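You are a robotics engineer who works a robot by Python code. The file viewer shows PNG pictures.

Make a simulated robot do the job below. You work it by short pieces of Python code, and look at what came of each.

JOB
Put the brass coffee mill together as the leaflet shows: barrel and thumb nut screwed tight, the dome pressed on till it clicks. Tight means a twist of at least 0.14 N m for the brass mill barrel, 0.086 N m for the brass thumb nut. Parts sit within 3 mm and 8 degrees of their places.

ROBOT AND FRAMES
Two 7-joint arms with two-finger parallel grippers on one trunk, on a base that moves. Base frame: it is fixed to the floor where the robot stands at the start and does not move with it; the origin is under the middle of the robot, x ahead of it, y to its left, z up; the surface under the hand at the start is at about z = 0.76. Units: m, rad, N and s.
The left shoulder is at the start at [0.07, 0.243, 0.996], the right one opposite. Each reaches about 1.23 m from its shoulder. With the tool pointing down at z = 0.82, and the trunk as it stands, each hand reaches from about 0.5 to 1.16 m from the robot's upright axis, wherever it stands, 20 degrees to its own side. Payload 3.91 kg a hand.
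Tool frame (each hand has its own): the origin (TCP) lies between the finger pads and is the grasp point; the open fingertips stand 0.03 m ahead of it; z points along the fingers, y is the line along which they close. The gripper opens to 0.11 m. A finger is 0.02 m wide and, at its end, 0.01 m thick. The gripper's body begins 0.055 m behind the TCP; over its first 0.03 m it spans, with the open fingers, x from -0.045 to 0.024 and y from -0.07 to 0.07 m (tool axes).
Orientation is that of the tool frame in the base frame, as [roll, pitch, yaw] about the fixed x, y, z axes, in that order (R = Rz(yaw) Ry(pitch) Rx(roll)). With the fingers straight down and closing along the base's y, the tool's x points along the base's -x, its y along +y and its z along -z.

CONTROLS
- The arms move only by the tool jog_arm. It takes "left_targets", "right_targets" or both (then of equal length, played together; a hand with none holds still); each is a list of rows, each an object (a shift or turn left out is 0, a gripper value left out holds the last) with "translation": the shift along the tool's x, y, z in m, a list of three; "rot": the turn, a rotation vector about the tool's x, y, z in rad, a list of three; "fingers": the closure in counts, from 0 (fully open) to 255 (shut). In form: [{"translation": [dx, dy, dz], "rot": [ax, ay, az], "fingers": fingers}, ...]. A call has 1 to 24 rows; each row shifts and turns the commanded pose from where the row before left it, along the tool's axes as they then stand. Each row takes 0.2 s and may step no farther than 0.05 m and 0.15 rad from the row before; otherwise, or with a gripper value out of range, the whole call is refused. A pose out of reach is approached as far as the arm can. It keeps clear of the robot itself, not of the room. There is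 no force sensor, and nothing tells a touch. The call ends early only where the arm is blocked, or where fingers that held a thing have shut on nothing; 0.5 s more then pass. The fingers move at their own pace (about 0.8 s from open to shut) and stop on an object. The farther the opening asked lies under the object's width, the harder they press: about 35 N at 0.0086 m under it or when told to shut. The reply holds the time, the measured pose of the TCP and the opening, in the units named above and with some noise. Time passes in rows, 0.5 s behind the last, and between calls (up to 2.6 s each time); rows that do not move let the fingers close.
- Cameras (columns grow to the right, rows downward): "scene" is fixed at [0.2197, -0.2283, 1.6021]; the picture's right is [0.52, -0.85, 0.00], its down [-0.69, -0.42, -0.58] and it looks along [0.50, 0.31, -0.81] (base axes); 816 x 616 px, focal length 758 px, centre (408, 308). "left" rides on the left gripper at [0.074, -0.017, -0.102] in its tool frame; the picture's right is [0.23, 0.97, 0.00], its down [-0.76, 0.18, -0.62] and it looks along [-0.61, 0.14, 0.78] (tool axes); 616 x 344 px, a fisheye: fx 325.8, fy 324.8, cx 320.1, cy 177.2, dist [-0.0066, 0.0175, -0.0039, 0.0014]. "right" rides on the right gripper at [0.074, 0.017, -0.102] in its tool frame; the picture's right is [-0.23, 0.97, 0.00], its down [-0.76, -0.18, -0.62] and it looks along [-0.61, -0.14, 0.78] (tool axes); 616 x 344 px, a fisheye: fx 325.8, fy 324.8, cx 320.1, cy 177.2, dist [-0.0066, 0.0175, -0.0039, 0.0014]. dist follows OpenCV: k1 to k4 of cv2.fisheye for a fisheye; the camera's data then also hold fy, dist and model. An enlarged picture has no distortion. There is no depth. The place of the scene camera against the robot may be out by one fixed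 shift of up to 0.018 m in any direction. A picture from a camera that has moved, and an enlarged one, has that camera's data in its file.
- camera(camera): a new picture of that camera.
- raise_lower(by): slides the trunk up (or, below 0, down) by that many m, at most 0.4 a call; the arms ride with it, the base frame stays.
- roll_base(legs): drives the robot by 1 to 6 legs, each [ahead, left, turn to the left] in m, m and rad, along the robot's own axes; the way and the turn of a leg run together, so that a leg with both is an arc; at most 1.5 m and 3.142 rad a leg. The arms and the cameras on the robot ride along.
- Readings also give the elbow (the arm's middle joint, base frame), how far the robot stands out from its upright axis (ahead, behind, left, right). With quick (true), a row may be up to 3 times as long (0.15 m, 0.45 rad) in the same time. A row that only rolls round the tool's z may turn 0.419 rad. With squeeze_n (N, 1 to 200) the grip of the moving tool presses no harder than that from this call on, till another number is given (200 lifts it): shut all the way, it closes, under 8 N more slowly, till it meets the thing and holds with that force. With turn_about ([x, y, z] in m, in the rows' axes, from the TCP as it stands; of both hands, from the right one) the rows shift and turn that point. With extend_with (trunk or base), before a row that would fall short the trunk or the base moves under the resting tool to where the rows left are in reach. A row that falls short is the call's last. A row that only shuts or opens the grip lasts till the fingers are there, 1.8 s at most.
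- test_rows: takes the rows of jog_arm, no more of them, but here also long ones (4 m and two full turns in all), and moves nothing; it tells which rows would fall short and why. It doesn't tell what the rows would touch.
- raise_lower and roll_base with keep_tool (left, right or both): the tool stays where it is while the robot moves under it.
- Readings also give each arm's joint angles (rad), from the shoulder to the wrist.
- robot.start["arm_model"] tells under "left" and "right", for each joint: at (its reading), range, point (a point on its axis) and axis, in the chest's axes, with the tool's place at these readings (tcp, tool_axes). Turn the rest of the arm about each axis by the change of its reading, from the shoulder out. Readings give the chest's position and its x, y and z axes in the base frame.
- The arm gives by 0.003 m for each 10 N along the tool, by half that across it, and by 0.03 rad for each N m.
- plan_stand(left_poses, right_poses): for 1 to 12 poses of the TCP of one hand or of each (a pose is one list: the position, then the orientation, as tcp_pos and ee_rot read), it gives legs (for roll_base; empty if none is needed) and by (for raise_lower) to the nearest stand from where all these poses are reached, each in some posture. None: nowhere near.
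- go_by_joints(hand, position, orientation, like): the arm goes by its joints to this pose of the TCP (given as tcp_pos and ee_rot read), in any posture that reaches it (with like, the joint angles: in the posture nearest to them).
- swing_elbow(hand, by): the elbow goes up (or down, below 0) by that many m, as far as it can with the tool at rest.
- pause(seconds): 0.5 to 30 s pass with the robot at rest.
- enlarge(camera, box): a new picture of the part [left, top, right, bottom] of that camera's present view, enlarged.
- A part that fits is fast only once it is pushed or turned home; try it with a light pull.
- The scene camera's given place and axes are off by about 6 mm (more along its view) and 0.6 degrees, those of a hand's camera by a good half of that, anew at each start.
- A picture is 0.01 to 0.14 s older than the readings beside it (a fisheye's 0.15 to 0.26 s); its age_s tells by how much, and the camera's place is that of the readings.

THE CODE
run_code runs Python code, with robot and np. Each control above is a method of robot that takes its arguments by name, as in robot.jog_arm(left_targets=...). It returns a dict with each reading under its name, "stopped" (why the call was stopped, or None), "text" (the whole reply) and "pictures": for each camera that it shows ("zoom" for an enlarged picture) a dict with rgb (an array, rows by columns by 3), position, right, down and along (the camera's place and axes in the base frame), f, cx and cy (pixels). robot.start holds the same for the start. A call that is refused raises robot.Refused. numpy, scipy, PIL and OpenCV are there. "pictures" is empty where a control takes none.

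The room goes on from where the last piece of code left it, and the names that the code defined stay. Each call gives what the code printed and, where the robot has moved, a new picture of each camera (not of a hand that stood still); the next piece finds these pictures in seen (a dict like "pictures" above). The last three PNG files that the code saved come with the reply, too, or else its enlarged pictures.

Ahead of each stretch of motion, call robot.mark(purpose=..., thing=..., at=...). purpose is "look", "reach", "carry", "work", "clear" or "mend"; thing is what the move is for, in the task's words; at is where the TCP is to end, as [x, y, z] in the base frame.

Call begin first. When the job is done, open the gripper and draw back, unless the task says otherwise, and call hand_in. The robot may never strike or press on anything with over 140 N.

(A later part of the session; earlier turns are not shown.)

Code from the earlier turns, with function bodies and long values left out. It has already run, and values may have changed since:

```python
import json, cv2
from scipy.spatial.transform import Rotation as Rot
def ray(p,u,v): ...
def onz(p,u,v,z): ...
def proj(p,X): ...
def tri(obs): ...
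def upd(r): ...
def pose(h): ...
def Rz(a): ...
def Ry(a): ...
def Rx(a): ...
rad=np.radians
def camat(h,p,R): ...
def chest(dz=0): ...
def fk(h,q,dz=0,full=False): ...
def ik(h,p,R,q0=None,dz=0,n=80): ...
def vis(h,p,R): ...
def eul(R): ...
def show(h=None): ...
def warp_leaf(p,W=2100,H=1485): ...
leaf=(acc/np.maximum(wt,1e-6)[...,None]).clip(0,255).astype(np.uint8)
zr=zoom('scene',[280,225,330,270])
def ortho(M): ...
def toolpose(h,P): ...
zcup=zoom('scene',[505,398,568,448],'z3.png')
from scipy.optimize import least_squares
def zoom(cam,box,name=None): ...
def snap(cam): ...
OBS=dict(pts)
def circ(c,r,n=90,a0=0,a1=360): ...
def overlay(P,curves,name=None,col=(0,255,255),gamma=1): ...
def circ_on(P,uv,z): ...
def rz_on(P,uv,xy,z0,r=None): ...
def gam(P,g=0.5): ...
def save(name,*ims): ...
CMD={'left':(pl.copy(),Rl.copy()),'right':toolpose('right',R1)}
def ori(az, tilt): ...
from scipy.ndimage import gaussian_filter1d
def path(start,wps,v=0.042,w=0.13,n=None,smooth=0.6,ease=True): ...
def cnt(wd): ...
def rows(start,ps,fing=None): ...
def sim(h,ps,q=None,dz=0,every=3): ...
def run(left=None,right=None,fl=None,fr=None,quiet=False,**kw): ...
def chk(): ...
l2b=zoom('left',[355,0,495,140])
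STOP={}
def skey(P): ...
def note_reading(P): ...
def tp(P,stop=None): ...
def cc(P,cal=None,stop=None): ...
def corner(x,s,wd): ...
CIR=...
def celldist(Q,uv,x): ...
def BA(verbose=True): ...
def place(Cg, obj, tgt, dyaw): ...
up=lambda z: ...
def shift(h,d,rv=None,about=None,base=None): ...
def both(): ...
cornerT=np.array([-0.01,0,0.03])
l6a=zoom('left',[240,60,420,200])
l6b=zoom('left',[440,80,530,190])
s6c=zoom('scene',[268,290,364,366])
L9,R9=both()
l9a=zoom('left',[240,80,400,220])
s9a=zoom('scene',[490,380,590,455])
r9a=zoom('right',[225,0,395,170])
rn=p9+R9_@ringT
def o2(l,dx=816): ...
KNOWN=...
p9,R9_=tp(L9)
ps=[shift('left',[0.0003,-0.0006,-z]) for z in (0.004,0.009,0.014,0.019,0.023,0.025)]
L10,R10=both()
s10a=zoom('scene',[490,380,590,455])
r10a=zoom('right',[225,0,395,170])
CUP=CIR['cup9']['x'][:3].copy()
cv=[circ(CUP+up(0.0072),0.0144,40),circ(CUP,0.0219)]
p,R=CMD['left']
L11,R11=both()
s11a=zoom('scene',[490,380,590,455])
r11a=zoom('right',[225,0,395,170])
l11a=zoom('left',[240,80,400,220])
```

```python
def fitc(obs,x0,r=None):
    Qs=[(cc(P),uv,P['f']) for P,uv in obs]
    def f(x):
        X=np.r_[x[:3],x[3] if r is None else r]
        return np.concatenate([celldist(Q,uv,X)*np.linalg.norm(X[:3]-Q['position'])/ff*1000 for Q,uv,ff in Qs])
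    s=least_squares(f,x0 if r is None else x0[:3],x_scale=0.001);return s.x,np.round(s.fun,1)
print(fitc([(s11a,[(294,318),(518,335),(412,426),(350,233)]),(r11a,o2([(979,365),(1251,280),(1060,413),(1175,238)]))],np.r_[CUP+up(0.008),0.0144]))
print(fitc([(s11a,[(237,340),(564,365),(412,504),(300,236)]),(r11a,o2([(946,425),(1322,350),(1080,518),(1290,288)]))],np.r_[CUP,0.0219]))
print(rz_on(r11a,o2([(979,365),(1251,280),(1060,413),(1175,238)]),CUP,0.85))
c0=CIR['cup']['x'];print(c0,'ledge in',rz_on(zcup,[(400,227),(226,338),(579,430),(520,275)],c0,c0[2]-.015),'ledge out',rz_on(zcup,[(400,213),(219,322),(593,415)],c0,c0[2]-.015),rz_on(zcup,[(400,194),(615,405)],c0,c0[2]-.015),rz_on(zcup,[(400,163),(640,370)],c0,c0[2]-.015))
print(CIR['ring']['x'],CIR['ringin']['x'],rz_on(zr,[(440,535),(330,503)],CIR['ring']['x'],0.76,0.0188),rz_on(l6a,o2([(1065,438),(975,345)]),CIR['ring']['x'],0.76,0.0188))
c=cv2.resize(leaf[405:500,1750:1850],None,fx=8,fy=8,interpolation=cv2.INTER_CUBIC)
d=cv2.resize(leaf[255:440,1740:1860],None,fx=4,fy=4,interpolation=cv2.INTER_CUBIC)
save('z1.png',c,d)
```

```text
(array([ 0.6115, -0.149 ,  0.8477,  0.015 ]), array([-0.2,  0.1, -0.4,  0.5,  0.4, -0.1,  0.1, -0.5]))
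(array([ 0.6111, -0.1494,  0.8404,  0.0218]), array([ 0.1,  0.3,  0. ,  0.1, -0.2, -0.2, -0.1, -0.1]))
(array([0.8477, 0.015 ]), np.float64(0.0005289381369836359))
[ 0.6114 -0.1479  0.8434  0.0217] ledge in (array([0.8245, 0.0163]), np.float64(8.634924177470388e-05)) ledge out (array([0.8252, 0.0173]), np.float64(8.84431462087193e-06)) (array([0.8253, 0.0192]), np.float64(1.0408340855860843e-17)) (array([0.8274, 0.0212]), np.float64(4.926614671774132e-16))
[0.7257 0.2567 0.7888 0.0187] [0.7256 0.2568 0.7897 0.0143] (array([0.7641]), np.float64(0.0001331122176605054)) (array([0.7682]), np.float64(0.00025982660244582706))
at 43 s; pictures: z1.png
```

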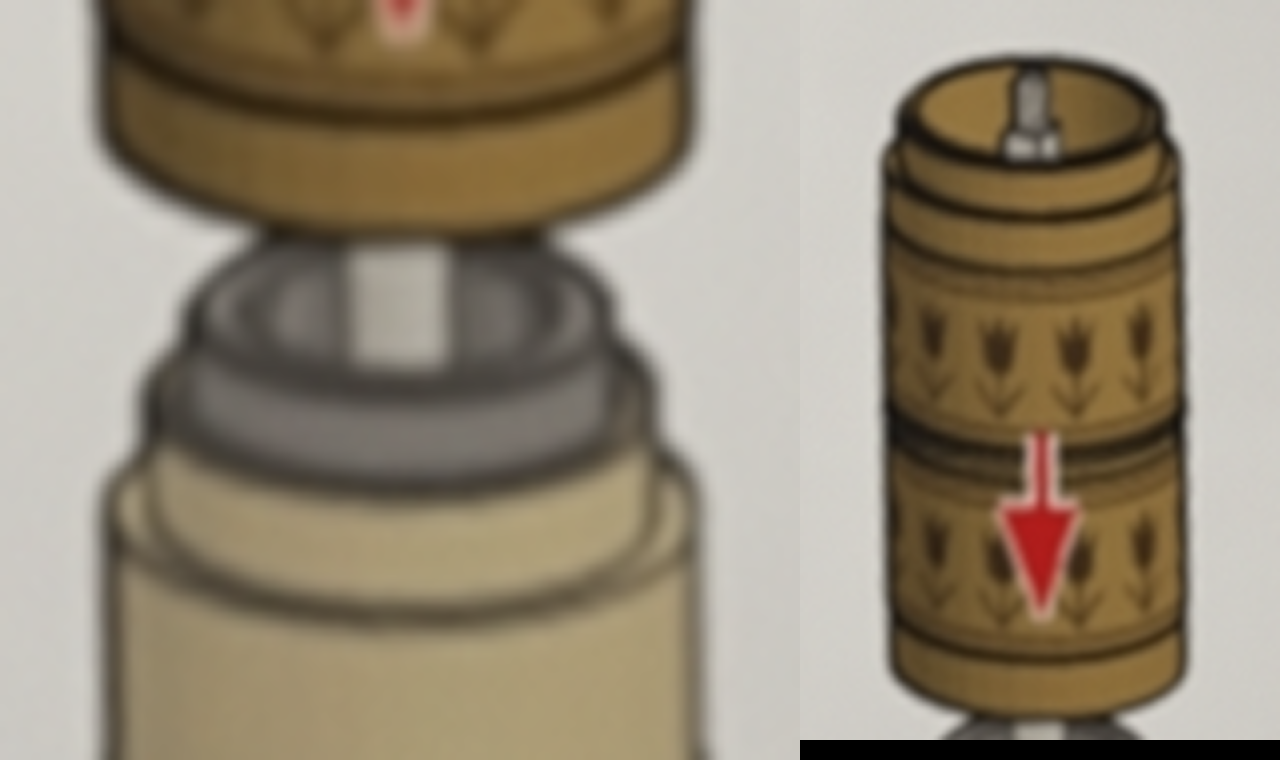

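```python
BAR=CIR['barrel']['x'][:3].copy();print(BAR)
p,R=CMD['left']
Rb=ori(45,0)
pA=path(CMD['left'],[(p-R[:,2]*0.07,R),(np.array([0.635,0.06,0.97]),ori(-28,20)),(BAR+up(0.085),ori(35,0)),(BAR+up(0.05),Rb)],w=0.145)
print(len(pA),max(np.linalg.norm(r['rot']) for r in rows(CMD['left'],pA)));q=sim('left',pA)
pB=path(pA[-1],[(BAR,Rb)])+path((BAR,Rb),[(BAR+up(0.06),Rb),(np.array([0.64,-0.03,1.115]),ori(65,0)),(np.r_[CUP[:2],1.115],ori(75,0)),(np.r_[CUP[:2],0.945],ori(75,0))])
q=sim('left',pB,q)
pC=[(np.r_[CUP[:2],0.945],ori(a,0)) for a in range(75,-270,-15)]
q=sim('left',pC,q)
print(robot.test_rows(left_targets=rows(CMD['left'],pA[3::4]+pB[2::2]))['text'])
```

```text
[0.6951 0.1754 0.8728]
22 0.14106706642280797
0 [ 0.6141 -0.1246  0.8748] [ 1.1   0.58 -1.46  1.97 -1.66  0.75 -0.43] 0.0 [0.4953 0.5033 1.0069]
3 [ 0.6207 -0.0604  0.9197] [ 1.17  0.69 -1.45  2.08 -1.73  0.81 -0.18] 0.0 [0.4769 0.5573 1.05  ]
6 [ 0.6263 -0.0133  0.9394] [ 1.23  0.74 -1.45  2.17 -1.98  1.    0.38] 0.0 [0.4714 0.5778 1.0796]
9 [0.6319 0.0338 0.959 ] [ 1.29  0.75 -1.44  2.22 -2.04  1.28  0.78] 0.0 [0.4755 0.5823 1.1052]
12 [0.6448 0.0788 0.968 ] [ 1.32  0.76 -1.43  2.19 -1.99  1.49  1.1 ] 0.0 [0.4759 0.5859 1.1185]
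15 [0.6669 0.1213 0.9635] [ 1.3   0.79 -1.39  2.11 -1.89  1.58  1.39] 0.0 [0.4654 0.5971 1.1161]
18 [0.6889 0.1635 0.9583] [ 1.28  0.81 -1.36  2.01 -1.78  1.64  1.67] 0.0 [0.4544 0.608  1.113 ]
21 [0.6951 0.1754 0.9228] [ 1.24  0.82 -1.36  1.97 -1.79  1.62  1.91] 0.0001 [0.4472 0.6099 1.0951]
0 [0.6951 0.1754 0.915 ] [ 1.23  0.82 -1.37  1.97 -1.8   1.61  1.91] 0.0001 [0.4464 0.6096 1.0919]
3 [0.6951 0.1754 0.8728] [ 1.19  0.81 -1.39  1.95 -1.85  1.57  1.9 ] 0.0001 [0.4424 0.6073 1.0744]
6 [0.6905 0.1581 0.9451] [ 1.26  0.8  -1.35  1.99 -1.77  1.65  1.97] 0.0 [0.4583 0.6003 1.101 ]
9 [0.6679 0.0739 1.0228] [ 1.34  0.66 -1.3   2.01 -1.68  1.76  2.28] 0.0 [0.5115 0.5409 1.1235]
12 [ 0.6446 -0.0131  1.098 ] [ 1.42  0.49 -1.26  1.99 -1.59  1.84  2.58] 0.0 [0.5611 0.4627 1.157 ]
15 [ 0.6181 -0.1198  1.1134] [ 1.46  0.29 -1.28  1.92 -1.59  1.84  2.87] 0.0 [0.5968 0.3619 1.1689]
18 [ 0.611  -0.149   1.0255] [ 1.38  0.26 -1.37  1.9  -1.7   1.77  2.92] 0.0 [0.5946 0.3425 1.1218]
21 [ 0.611 -0.149  0.945] [ 1.3   0.27 -1.44  1.89 -1.8   1.7   2.9 ] 0.0001 [0.5841 0.3479 1.0798]
0 [ 0.611 -0.149  0.945] [ 1.3   0.27 -1.44  1.89 -1.8   1.7   2.9 ] 0.0001 [0.5841 0.3479 1.0798]
3 [ 0.611 -0.149  0.945] [ 1.35  0.27 -1.49  1.89 -1.77  1.65  2.12] 0.0 [0.5893 0.3501 1.1032]
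6 [ 0.611 -0.149  0.945] [ 1.39  0.28 -1.54  1.89 -1.74  1.61  1.35] 0.0 [0.5931 0.3511 1.1234]
9 [ 0.611 -0.149  0.945] [ 1.43  0.28 -1.58  1.89 -1.72  1.57  0.57] 0.0 [0.5959 0.3513 1.1409]
12 [ 0.611 -0.149  0.945] [ 1.46  0.28 -1.61  1.89 -1.7   1.54 -0.21] 0.0 [0.5979 0.351  1.1559]
15 [ 0.611 -0.149  0.945] [ 1.48  0.27 -1.64  1.89 -1.68  1.51 -1.  ] 0.0 [0.5993 0.3504 1.1689]
18 [ 0.611 -0.149  0.945] [ 1.51  0.27 -1.66  1.89 -1.66  1.49 -1.78] 0.0 [0.6004 0.3495 1.1801]
21 [ 0.611 -0.149  0.945] [ 1.53  0.27 -1.68  1.89 -1.65  1.47 -2.56] 0.0 [0.6012 0.3486 1.1897]
22 [ 0.611 -0.149  0.945] [ 1.53  0.27 -1.69  1.89 -1.65  1.46 -2.82] 0.0 [0.6014 0.3482 1.1926]
every row is in reach
at 43 s; pictures: scene
```

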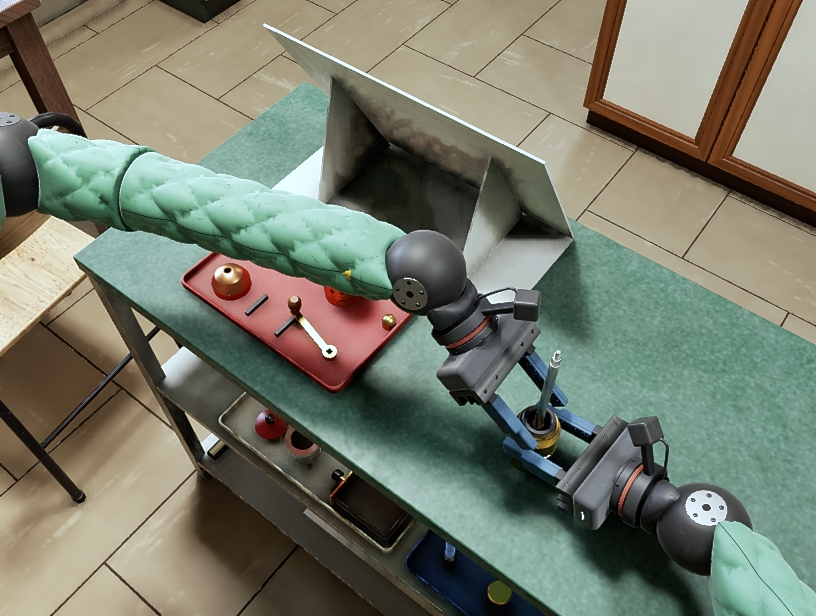

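```python
robot.mark(purpose='reach',thing='brass mill barrel',at=BAR.tolist())
r=run(left=pA,fl={6:cnt(0.075)});chk()
L12,R12=both()
l12a=zoom('left',[240,40,400,190]);s12a=zoom('scene',[280,170,410,310]);s12b=zoom('scene',[520,335,600,395])
cv=[circ(BAR,0.0225)]
save('z1.png',overlay(s12a,cv,gamma=0.7),overlay(l12a,cv,gamma=0.45))
```

```text
left at [0.6952 0.1722 0.9245] err [ 0.0001 -0.0032  0.0017] [ 0.0025  0.004  -0.0034] w 0.0748 q [1.244, 0.819, -1.358, 1.993, -1.787, 1.634, 1.925] elb [0.4508, 0.6167, 1.0982]
left [0.6973 0.1741 0.9239] d [ 0.0022 -0.0012  0.0011] [ 0.0042  0.0051 -0.0038]
right [ 0.6101 -0.1594  0.8188] d [-0.0004 -0.0022  0.0004] [-0.0052 -0.0014 -0.0006]
at 48 s; pictures: scene, left, z1.png
```

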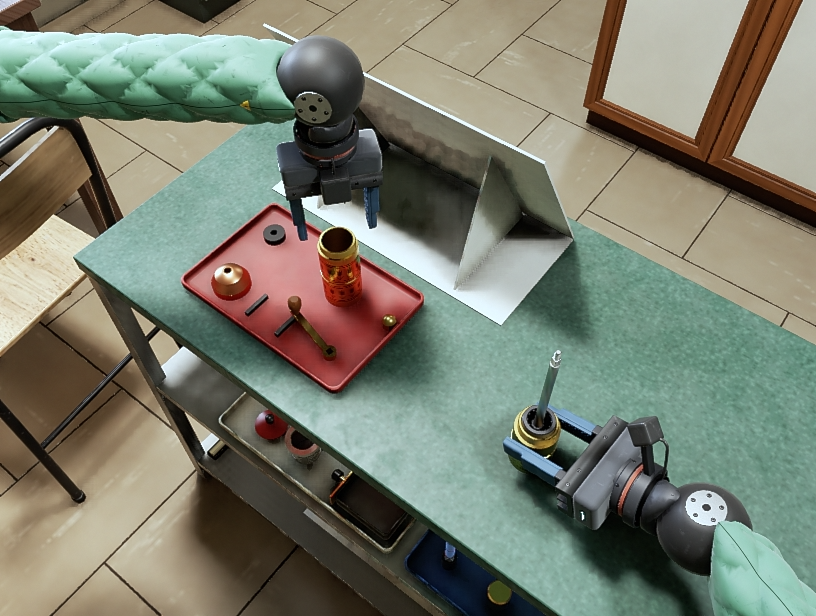

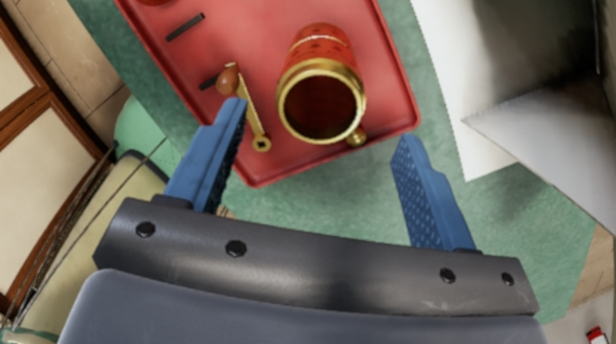

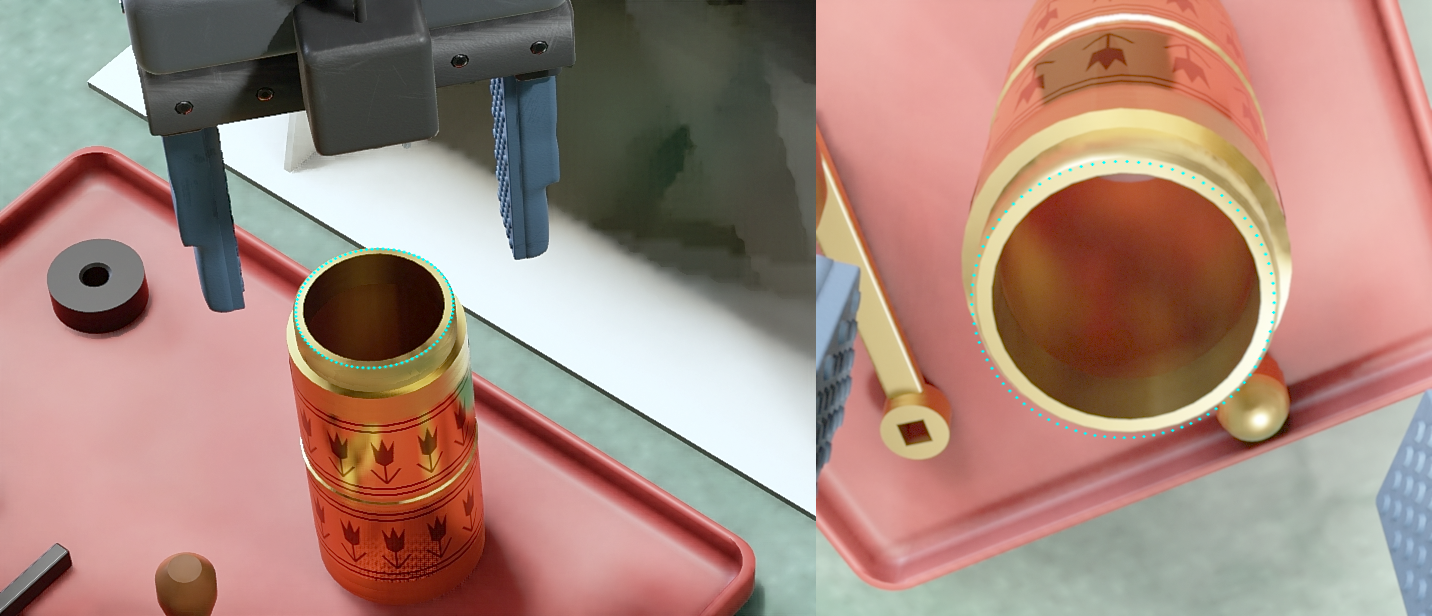

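```python
CIR['barrel']['o'].append((l12a,o2([(1127,161),(977,295),(1275,295),(1125,433)])))
OBS['hub']=[(s6c,518,497),(l2b,1013-616,387),(l6b,1268.5-816,110),(l12a,915-816,432.5)]
PT=BA(False);BAR=CIR['barrel']['x'][:3].copy();print(CIR['barrel']['x'],STOP[skey(L12)],PT['hub'])
p,R=tp(L12);print(p-CMD['left'][0],Rot.from_matrix(R@CMD['left'][1].T).as_rotvec())
def rebase(h,P,k=1.0):
    p,R=tp(P);c=CMD[h];CMD[h]=(c[0]+k*(p-c[0]),Rot.from_rotvec(k*Rot.from_matrix(R@c[1].T).as_rotvec()).as_matrix()@c[1])
rebase('left',L12,0.6)
ps=path(CMD['left'],[(BAR+up(0.0005),Rb)],n=5);ps+=[ps[-1]]*5
r=run(left=ps,fl={6:255},squeeze_n=20);chk()
L13,R13=both()
l13a=zoom('left',[230,60,430,250]);s13a=zoom('scene',[290,205,400,315])
cv=[circ(BAR,0.0225),circ(BAR-up(0.11),0.026)]
save('z1.png',overlay(s13a,cv,gamma=0.7),overlay(l13a,cv,gamma=0.6))
```

```text
{'scene': array([-0.0021,  0.0161, -0.0006,  0.0036, -0.0054,  0.0044]), 'left': array([-0.0017, -0.002 , -0.0055, -0.0016, -0.001 , -0.0024]), 'right': array([-0.0018,  0.0033,  0.0004, -0.0003,  0.0028, -0.0055])}
[0.6952 0.1755 0.8725 0.0223] [-0.0014 -0.0005  0.0008 -0.0006 -0.0001 -0.0002] [0.6012 0.1322 0.7735]
[ 0.0008 -0.0017  0.0019] [ 0.0036  0.005  -0.004 ]
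left at [0.6945 0.1742 0.8741] err [-0.0007 -0.0013  0.0011] [-0.0017  0.0025 -0.0034] w 0.0509 q [1.187, 0.815, -1.382, 1.97, -1.854, 1.58, 1.913] elb [0.4426, 0.6093, 1.073]
left [0.6959 0.1755 0.8718] d [ 0.0007  0.     -0.0011] [-0.0003  0.0004 -0.004 ]
right [ 0.6101 -0.1594  0.8188] d [-0.0004 -0.0022  0.0004] [-0.005  -0.0016 -0.0005]
at 52 s; pictures: scene, left, z1.png
```

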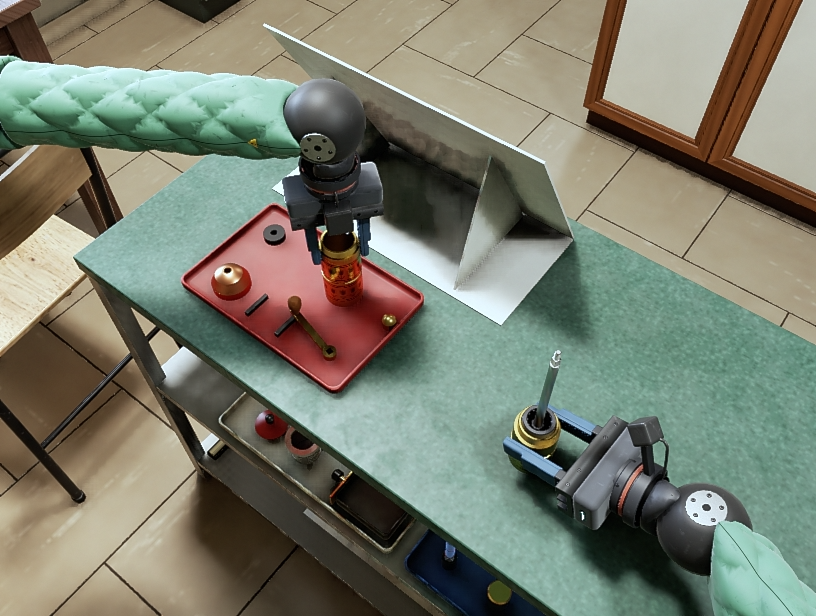

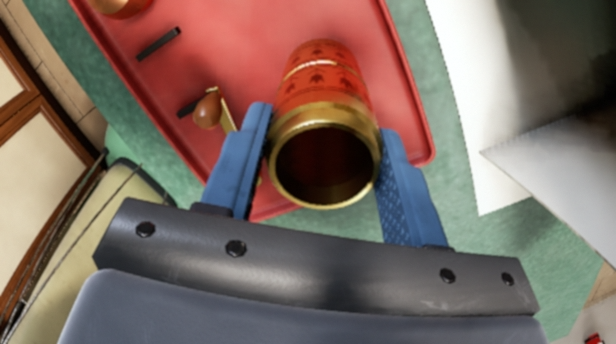

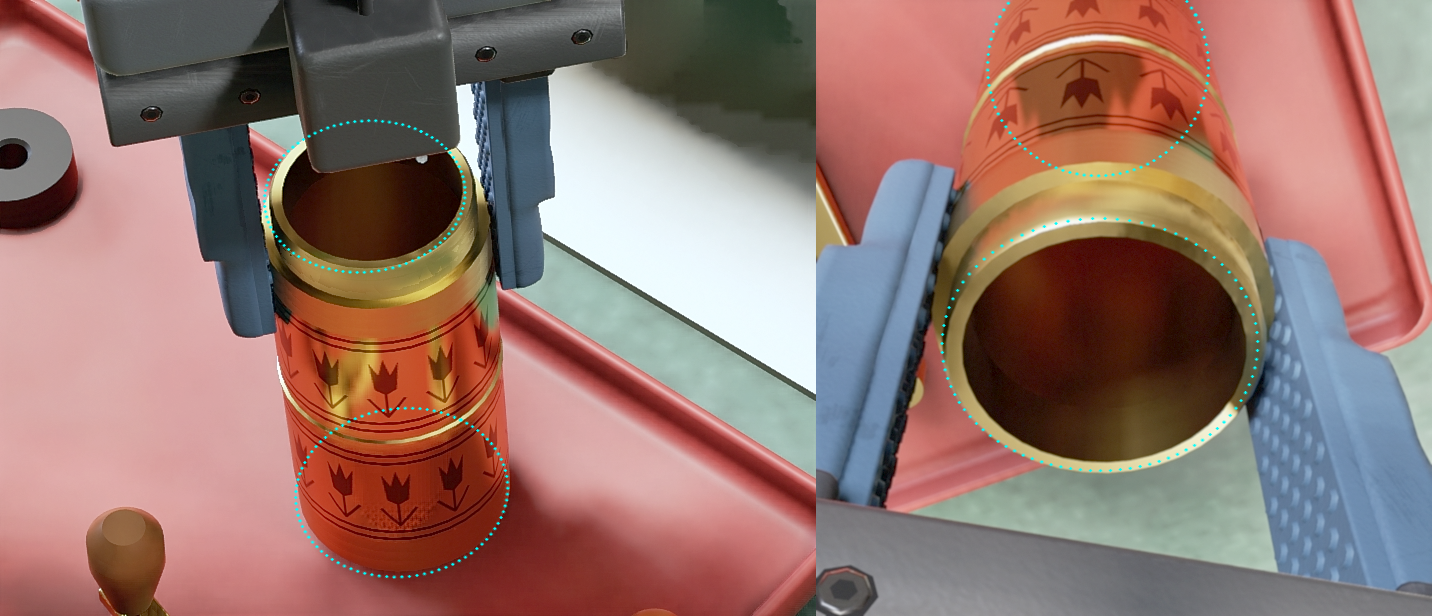

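```python
x,e=fitc([(l13a,o2([(1105,222),(943,340),(1262,350),(1105,472)]))],np.r_[BAR,0.0223],r=0.0224)
p13,R13_=tp(L13);barT=R13_.T@(x-p13);print(x,e,barT)
CG=CMD['left']
robot.mark(purpose='carry',thing='brass mill barrel',at=[CUP[0],CUP[1],0.945])
ps=path(CG,[(CG[0]+up(0.06),Rb),(np.array([0.645,-0.02,1.12]),ori(62,0)),(np.r_[CUP[:2],1.13],ori(70,0)),(np.r_[CUP[:2],1.105],ori(70,0))])
print(len(ps));print(np.array([p for p,R in ps]))
r=run(left=ps);chk()
L14,R14=both();p,R=tp(L14)
l14a=zoom('left',[230,0,430,230]);s14a=zoom('scene',[510,270,630,400]);s14b=zoom('scene',[490,380,590,455])
cv=[circ(p+R@barT,0.0225),circ(p+R@(barT+[0,0,0.11]),0.026),circ(CUP,0.0219)]
save('z1.png',overlay(s14a,cv,gamma=0.7),overlay(l14a,cv,gamma=0.6))
```

```text
[0.6957 0.1756 0.8737] [-0.2  0.1  0.2 -0.2] [ 0.0009 -0.0002 -0.0008]
14
[[ 0.6951  0.1752  0.8864]
 [ 0.6945  0.1728  0.9146]
 [ 0.6904  0.157   0.9483]
 [ 0.6834  0.1296  0.9768]
 [ 0.676   0.1006  1.0046]
 [ 0.6685  0.0717  1.0323]
 [ 0.6611  0.0427  1.0601]
 [ 0.6536  0.0136  1.0876]
 [ 0.6457 -0.0171  1.1112]
 [ 0.6362 -0.0533  1.1219]
 [ 0.6259 -0.0923  1.1255]
 [ 0.6164 -0.1283  1.1249]
 [ 0.6122 -0.1445  1.1135]
 [ 0.611  -0.149   1.105 ]]
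left at [ 0.6113 -0.1488  1.1035] err [ 0.0003  0.0002 -0.0015] [ 0.0028  0.0017 -0.0057] w 0.0509 q [1.623, 0.272, -1.463, 1.913, -1.491, 1.669, 2.864] elb [0.599, 0.3528, 1.248]
left [ 0.6101 -0.1491  1.1036] d [-0.0008 -0.0001 -0.0014] [ 0.0042 -0.0005 -0.0065]
right [ 0.6088 -0.159   0.8175] d [-0.0018 -0.0018 -0.0009] [-0.0005 -0.0025 -0.0002]
at 55 s; pictures: scene, left, z1.png
```

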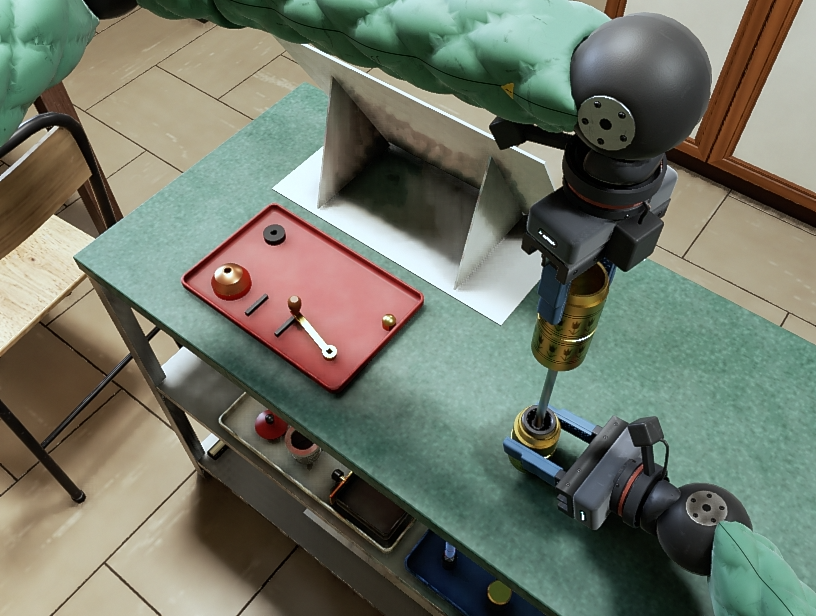

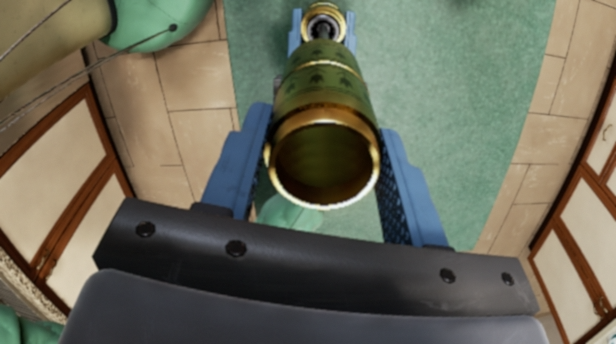

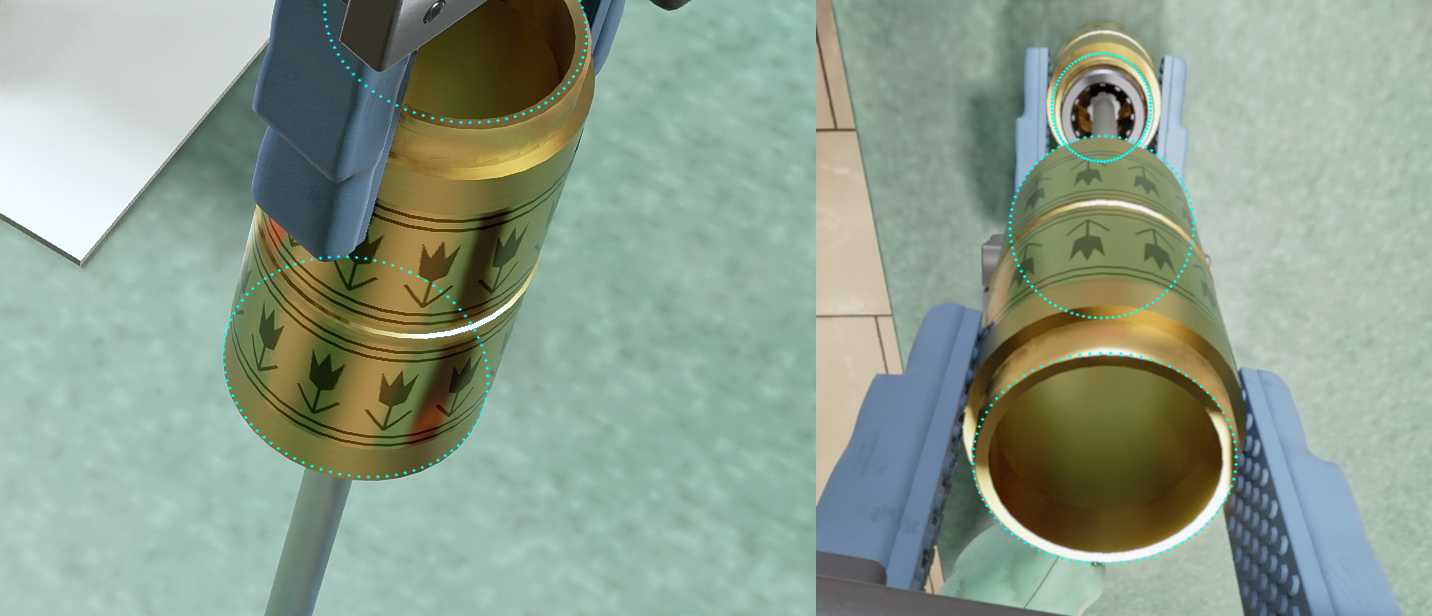

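```python
rebase('left',L14,0.7)
Rb2=ori(70,0);off=Rb2@barT
ps=path(CMD['left'],[(np.r_[CUP[:2]-off[:2],0.9635],Rb2)],v=0.026)
r=run(left=ps);chk()
L15,R15=both();p,R=tp(L15);STOP[skey(R15)]=STOP[skey(R9)]
l15a=zoom('left',[230,0,430,230]);s15a=zoom('scene',[485,385,585,460]);r15a=zoom('right',[225,0,395,170])
bb=p+R@(barT+[0,0,0.11]);print(bb)
cv=[circ(p+R@barT,0.0225),circ(bb,0.026),circ(CUP,0.0219)]
save('z1.png',overlay(s15a,cv,gamma=0.7),overlay(r15a,cv,gamma=0.7));save('z2.png',overlay(l15a,cv,gamma=0.6))
```

```text
left at [ 0.6094 -0.1491  0.9654] err [-0.0014  0.0008  0.0019] [-0.0015 -0.0012  0.0053] w 0.0509 q [1.484, 0.278, -1.588, 1.92, -1.676, 1.557, 2.869] elb [0.5948, 0.3551, 1.1708]
left [ 0.6108 -0.1503  0.965 ] d [-0.     -0.0004  0.0015] [-0.0008 -0.0027  0.0035]
right [ 0.6087 -0.1589  0.8174] d [-0.0018 -0.0017 -0.001 ] [-0.0012 -0.0025 -0.0007]
[ 0.6105 -0.1489  0.856 ]
at 57 s; pictures: scene, left, z1.png, z2.png
```

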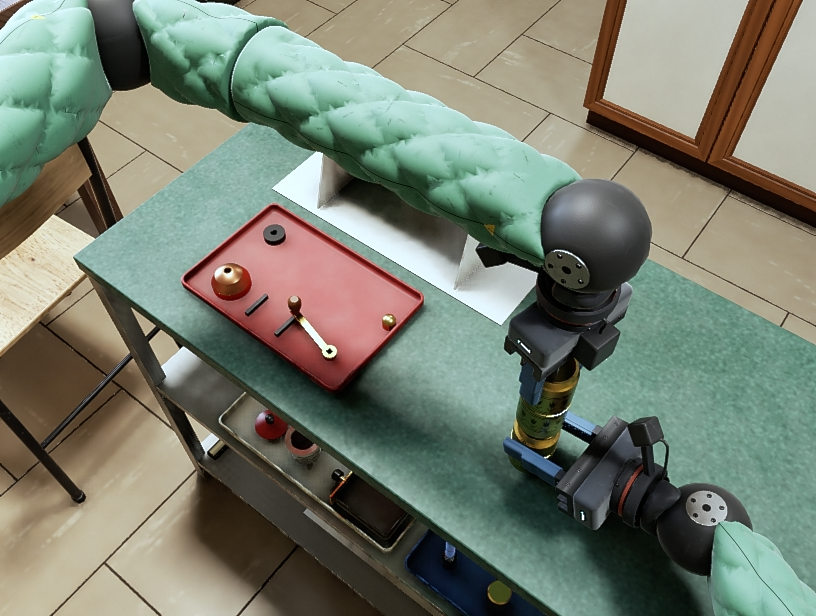

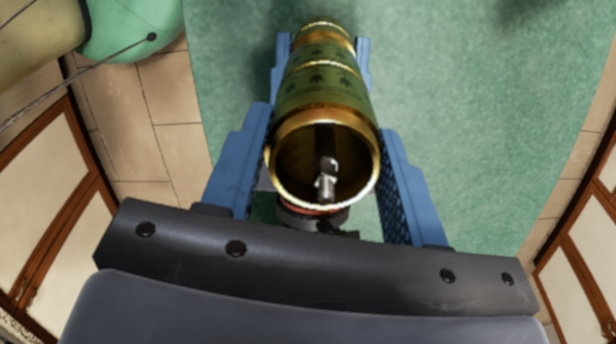

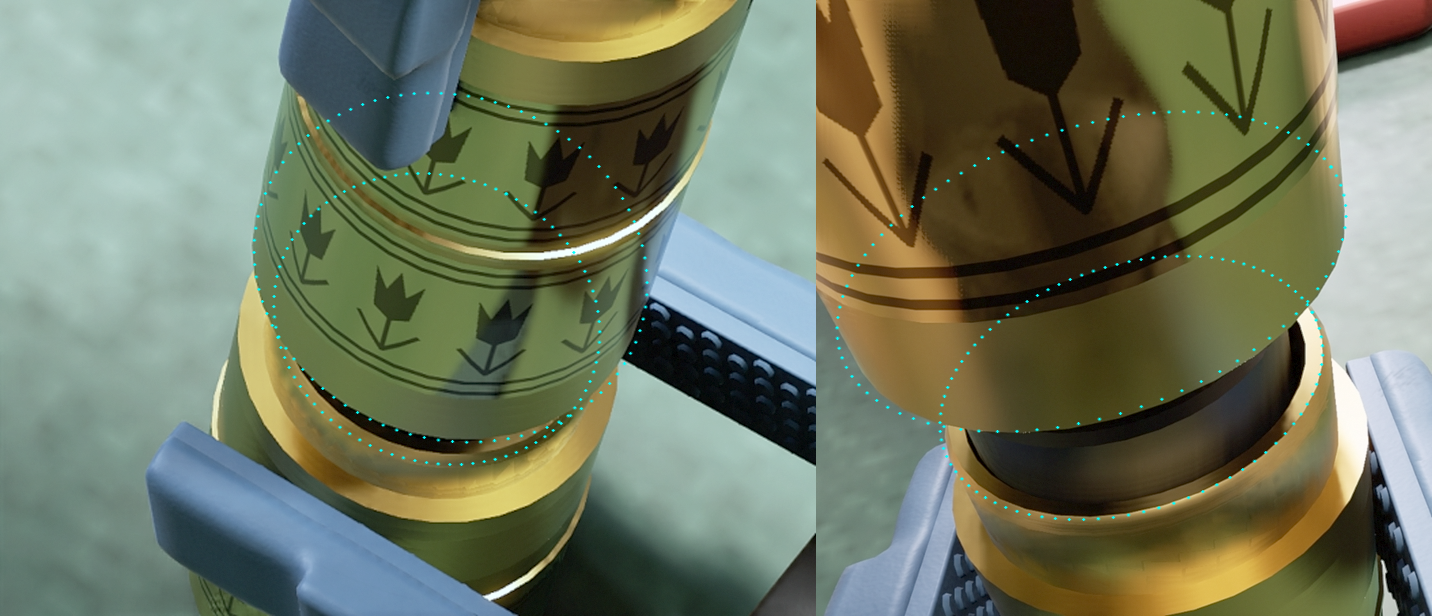

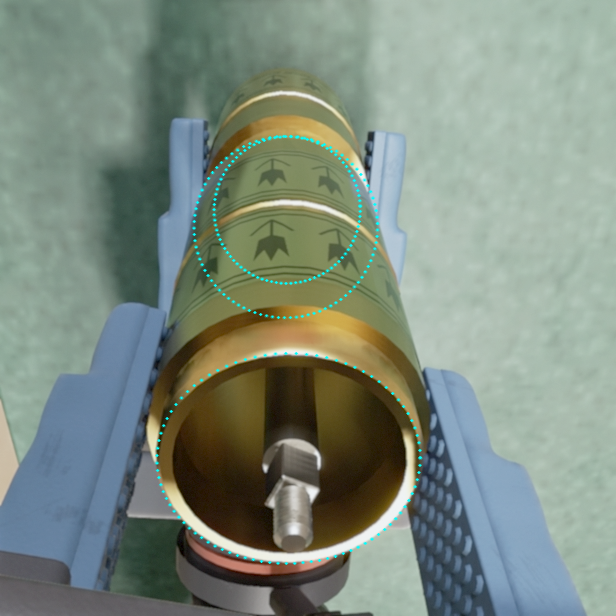

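```python
xb,e=fitc([(s15a,[(252,245),(270,320),(350,405),(470,441),(570,418),(630,345)]),(r15a,o2([(843,345),(900,409),(1010,432),(1150,410),(1290,327),(1344,235)]))],np.r_[bb,0.026],r=0.026);print(xb,e)
xs,e=fitc([(s15a,[(238,335),(270,440),(350,503),(440,522),(540,498),(605,425)]),(r15a,o2([(953,510),(1000,590),(1290,555),(1367,430)]))],np.r_[CUP-up(0.012),0.026],r=0.026);print(xs,e)
print(xb-xs)
```

```text
[ 0.6108 -0.1487  0.8555] [ 0.1 -0.1 -0.3  0.   0.5 -0.3  0.1 -0.3 -0.1  0.3  0.1 -0.3]
[ 0.6116 -0.1486  0.8291] [-0.5  0.1  0.  -0.2 -0.1 -0.1 -0.6  0.4 -0.2 -0.5]
[-0.0008 -0.0001  0.0263]
at 57 s; pictures: none, as the robot has not moved
```

```python
SH=xs.copy()
ps=[shift('left',[0.0007,0.0,-z]) for z in (0.004,0.009,0.013,0.016,0.019,0.021)]
r=run(left=ps);chk()
def lookbar(gaps=(0,0.005)):
    L,R_=both();STOP[skey(R_)]=STOP[skey(R9)]
    s=zoom('scene',[485,385,585,460]);r_=zoom('right',[225,40,405,220]);l=zoom('left',[230,0,430,230]);p,R=tp(L)
    print('tcp',p,'bottom',p+R@(barT+[0,0,0.11]),'yaw err',Rot.from_matrix(R@CMD['left'][1].T).as_rotvec())
    cv=[circ(SH+up(g),0.026,60) for g in gaps]
    save('z1.png',overlay(s,cv,gamma=0.7),overlay(r_,cv,gamma=0.7));save('z2.png',overlay(l,[circ(p+R@barT,0.0225)],gamma=0.6))
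    return L,R_,s,r_,l
B1=lookbar()
```

```text
left at [ 0.6108 -0.1506  0.946 ] err [-0.0007 -0.0007  0.0035] [-0.0066 -0.0036  0.0033] w 0.0509 q [1.463, 0.278, -1.604, 1.913, -1.702, 1.539, 2.864] elb [0.5964, 0.3587, 1.1573]
left [ 0.6112 -0.151   0.9456] d [-0.0003 -0.0012  0.0031] [-0.0044 -0.0031  0.0029]
right [ 0.61   -0.1591  0.8183] d [-0.0005 -0.0019 -0.0001] [-0.007  -0.003  -0.0002]
tcp [ 0.611  -0.1508  0.9458] bottom [ 0.6115 -0.1505  0.8366] yaw err [-0.0055 -0.0034  0.0031]
at 59 s; pictures: scene, left, z1.png, z2.png
```

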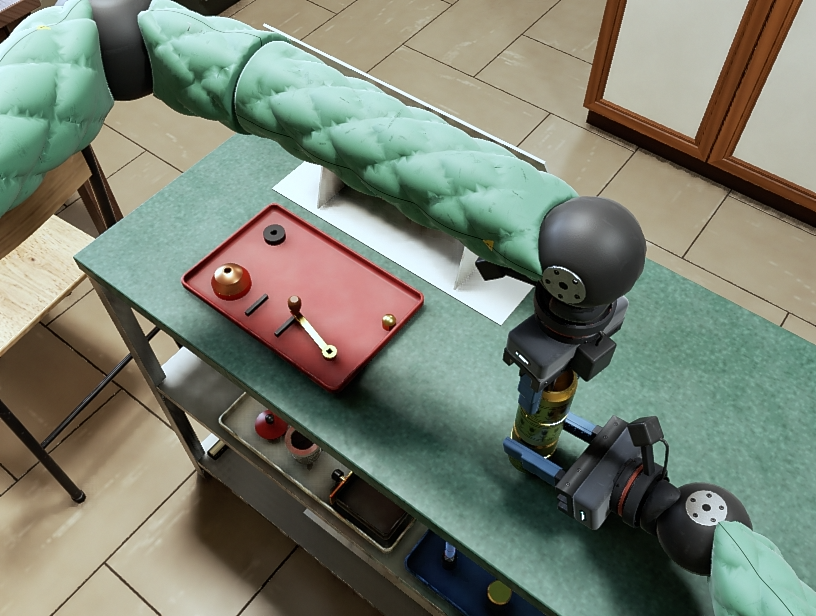

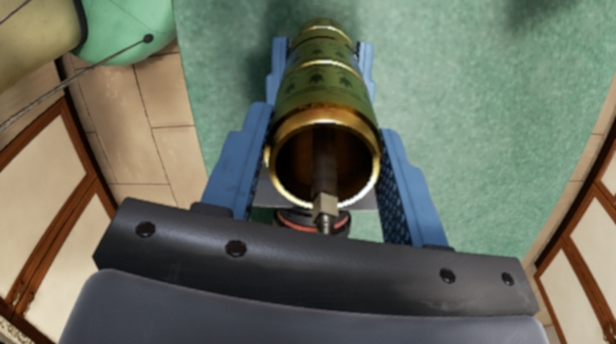

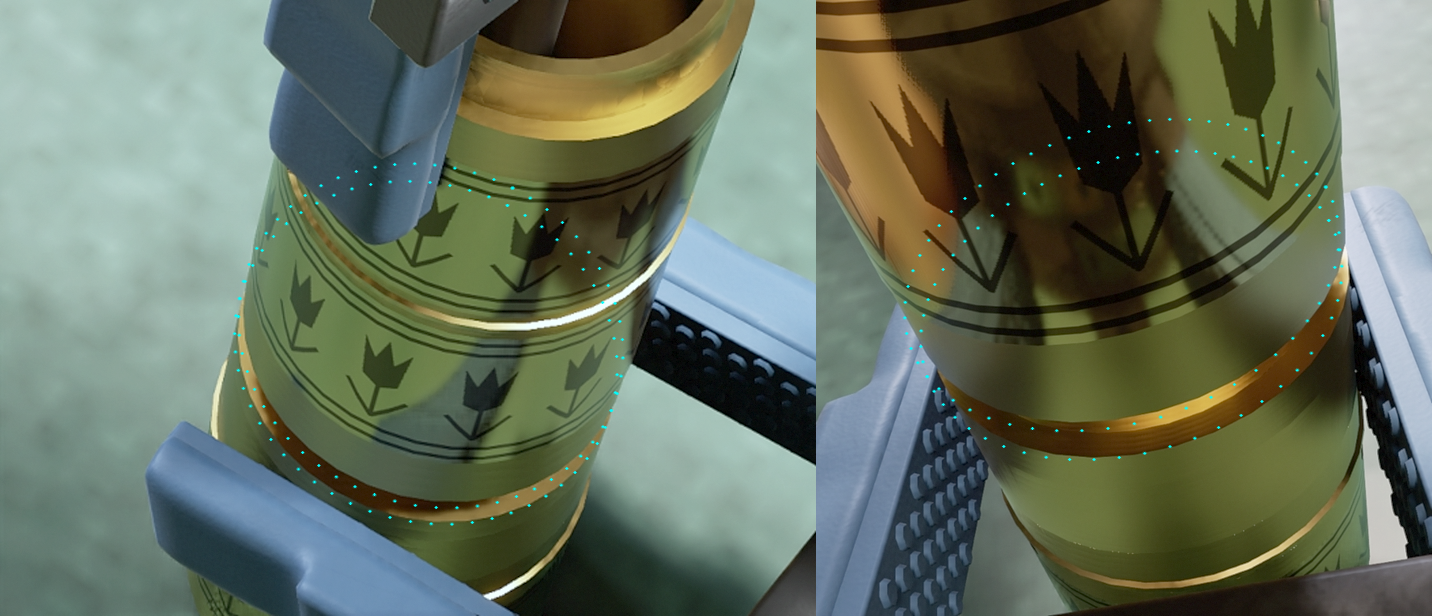

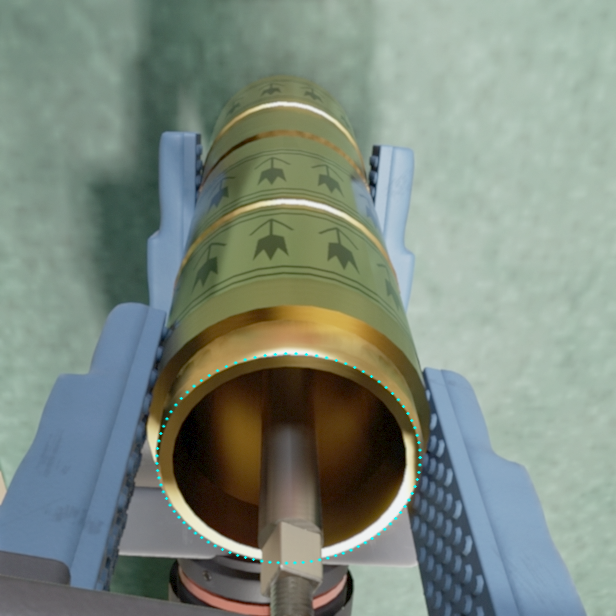

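```python
def screw(h,ang,dz,offT,step=0.145):
    p,R=CMD[h];a=p+R@offT;n=int(np.ceil(abs(rad(ang))/step))
    return [shift(h,up(dz*k/n),[0,0,rad(ang)*k/n],a) for k in range(1,n+1)]
ps=screw('left',-180,-0.001,barT)
robot.mark(purpose='work',thing='brass mill barrel',at=ps[-1][0].tolist())
r=run(left=ps,squeeze_n=10);chk()
B2=lookbar()
```

```text
left at [ 0.6115 -0.1508  0.9451] err [-0.0003 -0.0027  0.0036] [-0.0045  0.0022  0.0079] w 0.0509 q [1.541, 0.271, -1.691, 1.906, -1.646, 1.456, -0.272] elb [0.6018, 0.3528, 1.2021]
left [ 0.6128 -0.1487  0.9438] d [ 0.0009 -0.0006  0.0023] [-0.0029  0.0022  0.0045]
right [ 0.6094 -0.1596  0.818 ] d [-0.0011 -0.0024 -0.0004] [-0.0051 -0.0025 -0.0006]
tcp [ 0.6121 -0.1498  0.9444] bottom [ 0.6117 -0.1511  0.8352] yaw err [-0.0037  0.0022  0.0062]
at 64 s; pictures: scene, left, z1.png, z2.png
```

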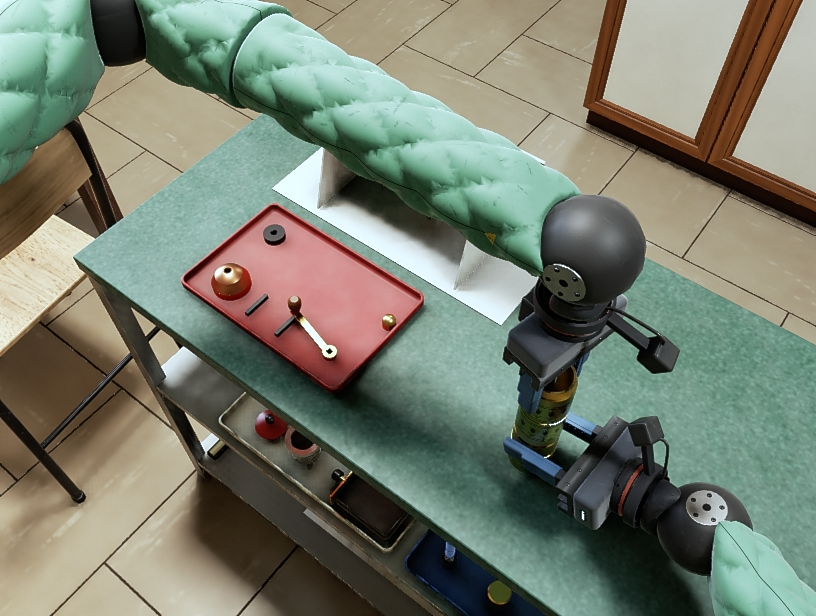

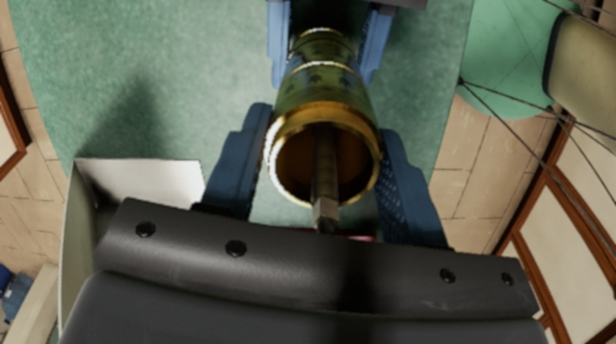

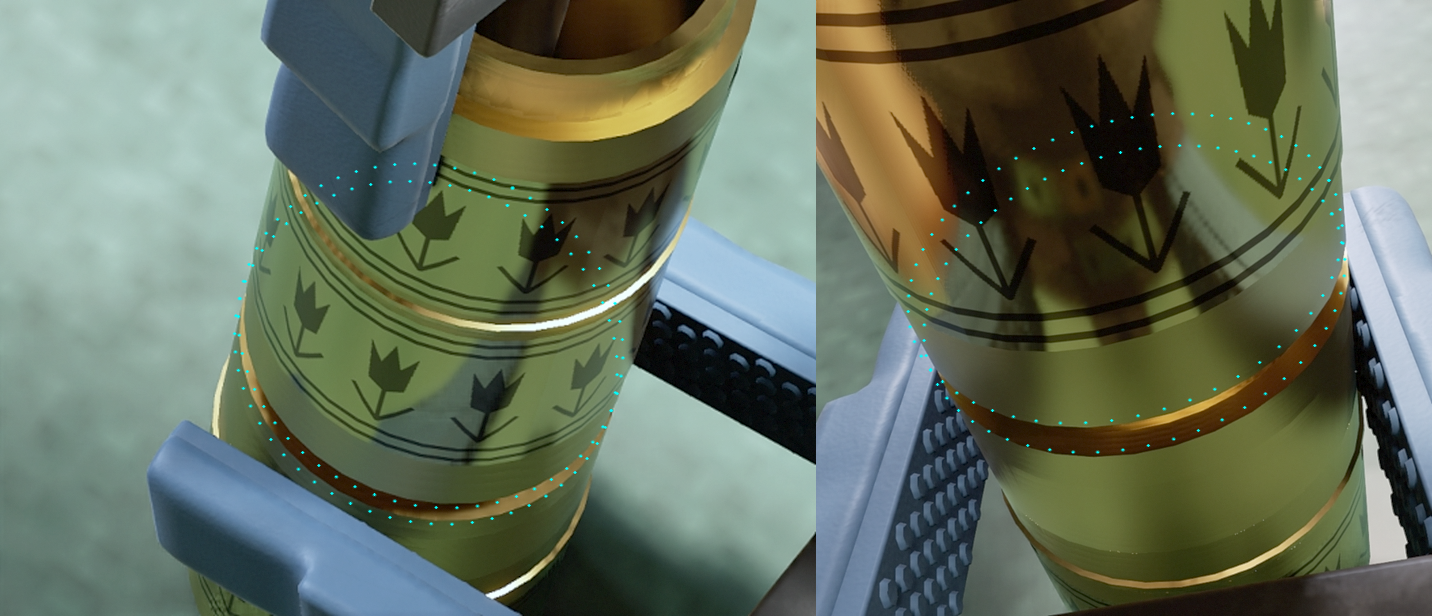

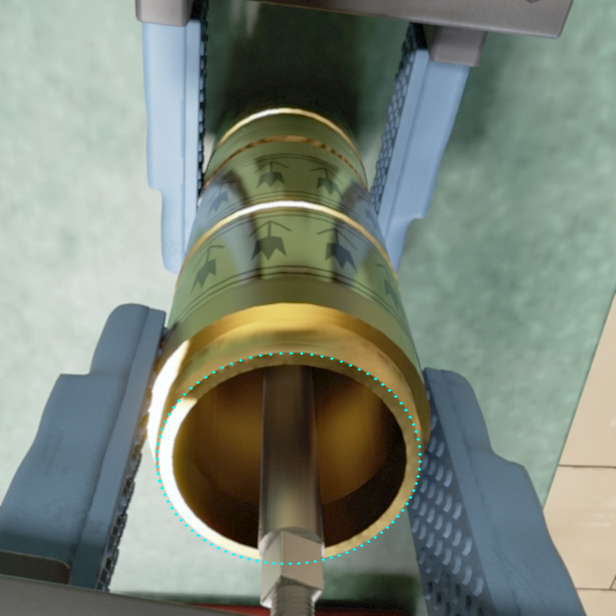

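```python
QR=cc(r15a)
def unwrapR(P,z0=-0.012,z1=0.04):
    # the cup is fixed in the right hand, so use one fixed camera pose; rows 0.1 mm, columns 0.25 deg
    Q=dict(QR);Q.update(f=P['f'],cx=P['cx'],cy=P['cy']);Q.pop('fy',None)
    d=QR['position']-SH;a0=np.arctan2(d[1],d[0]);A,Z=np.meshgrid(a0+rad(np.arange(-60,60,0.25)),np.arange(z1,z0,-0.0001))
    X=np.stack([SH[0]+0.026*np.cos(A),SH[1]+0.026*np.sin(A),SH[2]+Z],-1);uv=proj(Q,X.reshape(-1,3)).reshape(*A.shape,2).astype(np.float32)
    return cv2.remap(P['rgb'],uv[...,0],uv[...,1],cv2.INTER_LINEAR)
def lines(P):
    U=unwrapR(P).astype(float);g=np.log(U[:,330:400].sum(2)+10).mean(1);g=gaussian_filter1d(g,2)-gaussian_filter1d(g,12)
    from scipy.signal import find_peaks
    i,_=find_peaks(-g,height=0.15);return np.round(40-i*0.1,1)
ps=screw('left',-145,-0.001,barT)
r=run(left=ps);chk()
B3=lookbar()
for B in(B1,B2,B3):print(lines(B[3]))
save('z3.png',*[unwrapR(B[3]) for B in(B1,B2,B3)])
```

```text
left at [ 0.611  -0.1514  0.9432] err [-0.0011 -0.0016  0.0027] [-0.0004  0.0015 -0.0006] w 0.051 q [1.59, 0.262, -1.738, 1.906, -1.614, 1.408, -2.805] elb [0.6028, 0.3501, 1.2228]
left [ 0.6115 -0.1514  0.9439] d [-0.0006 -0.0016  0.0034] [-0.0003  0.001  -0.0013]
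right [ 0.6093 -0.1598  0.8179] d [-0.0012 -0.0027 -0.0005] [-0.0035 -0.004  -0.    ]
tcp [ 0.6112 -0.1514  0.9435] bottom [ 0.6107 -0.1506  0.8343] yaw err [-0.0003  0.0013 -0.0009]
[21.  18.1]
[20.2 17.3]
[19.5 16.6]
at 67 s; pictures: scene, left, z1.png, z2.png, z3.png
```

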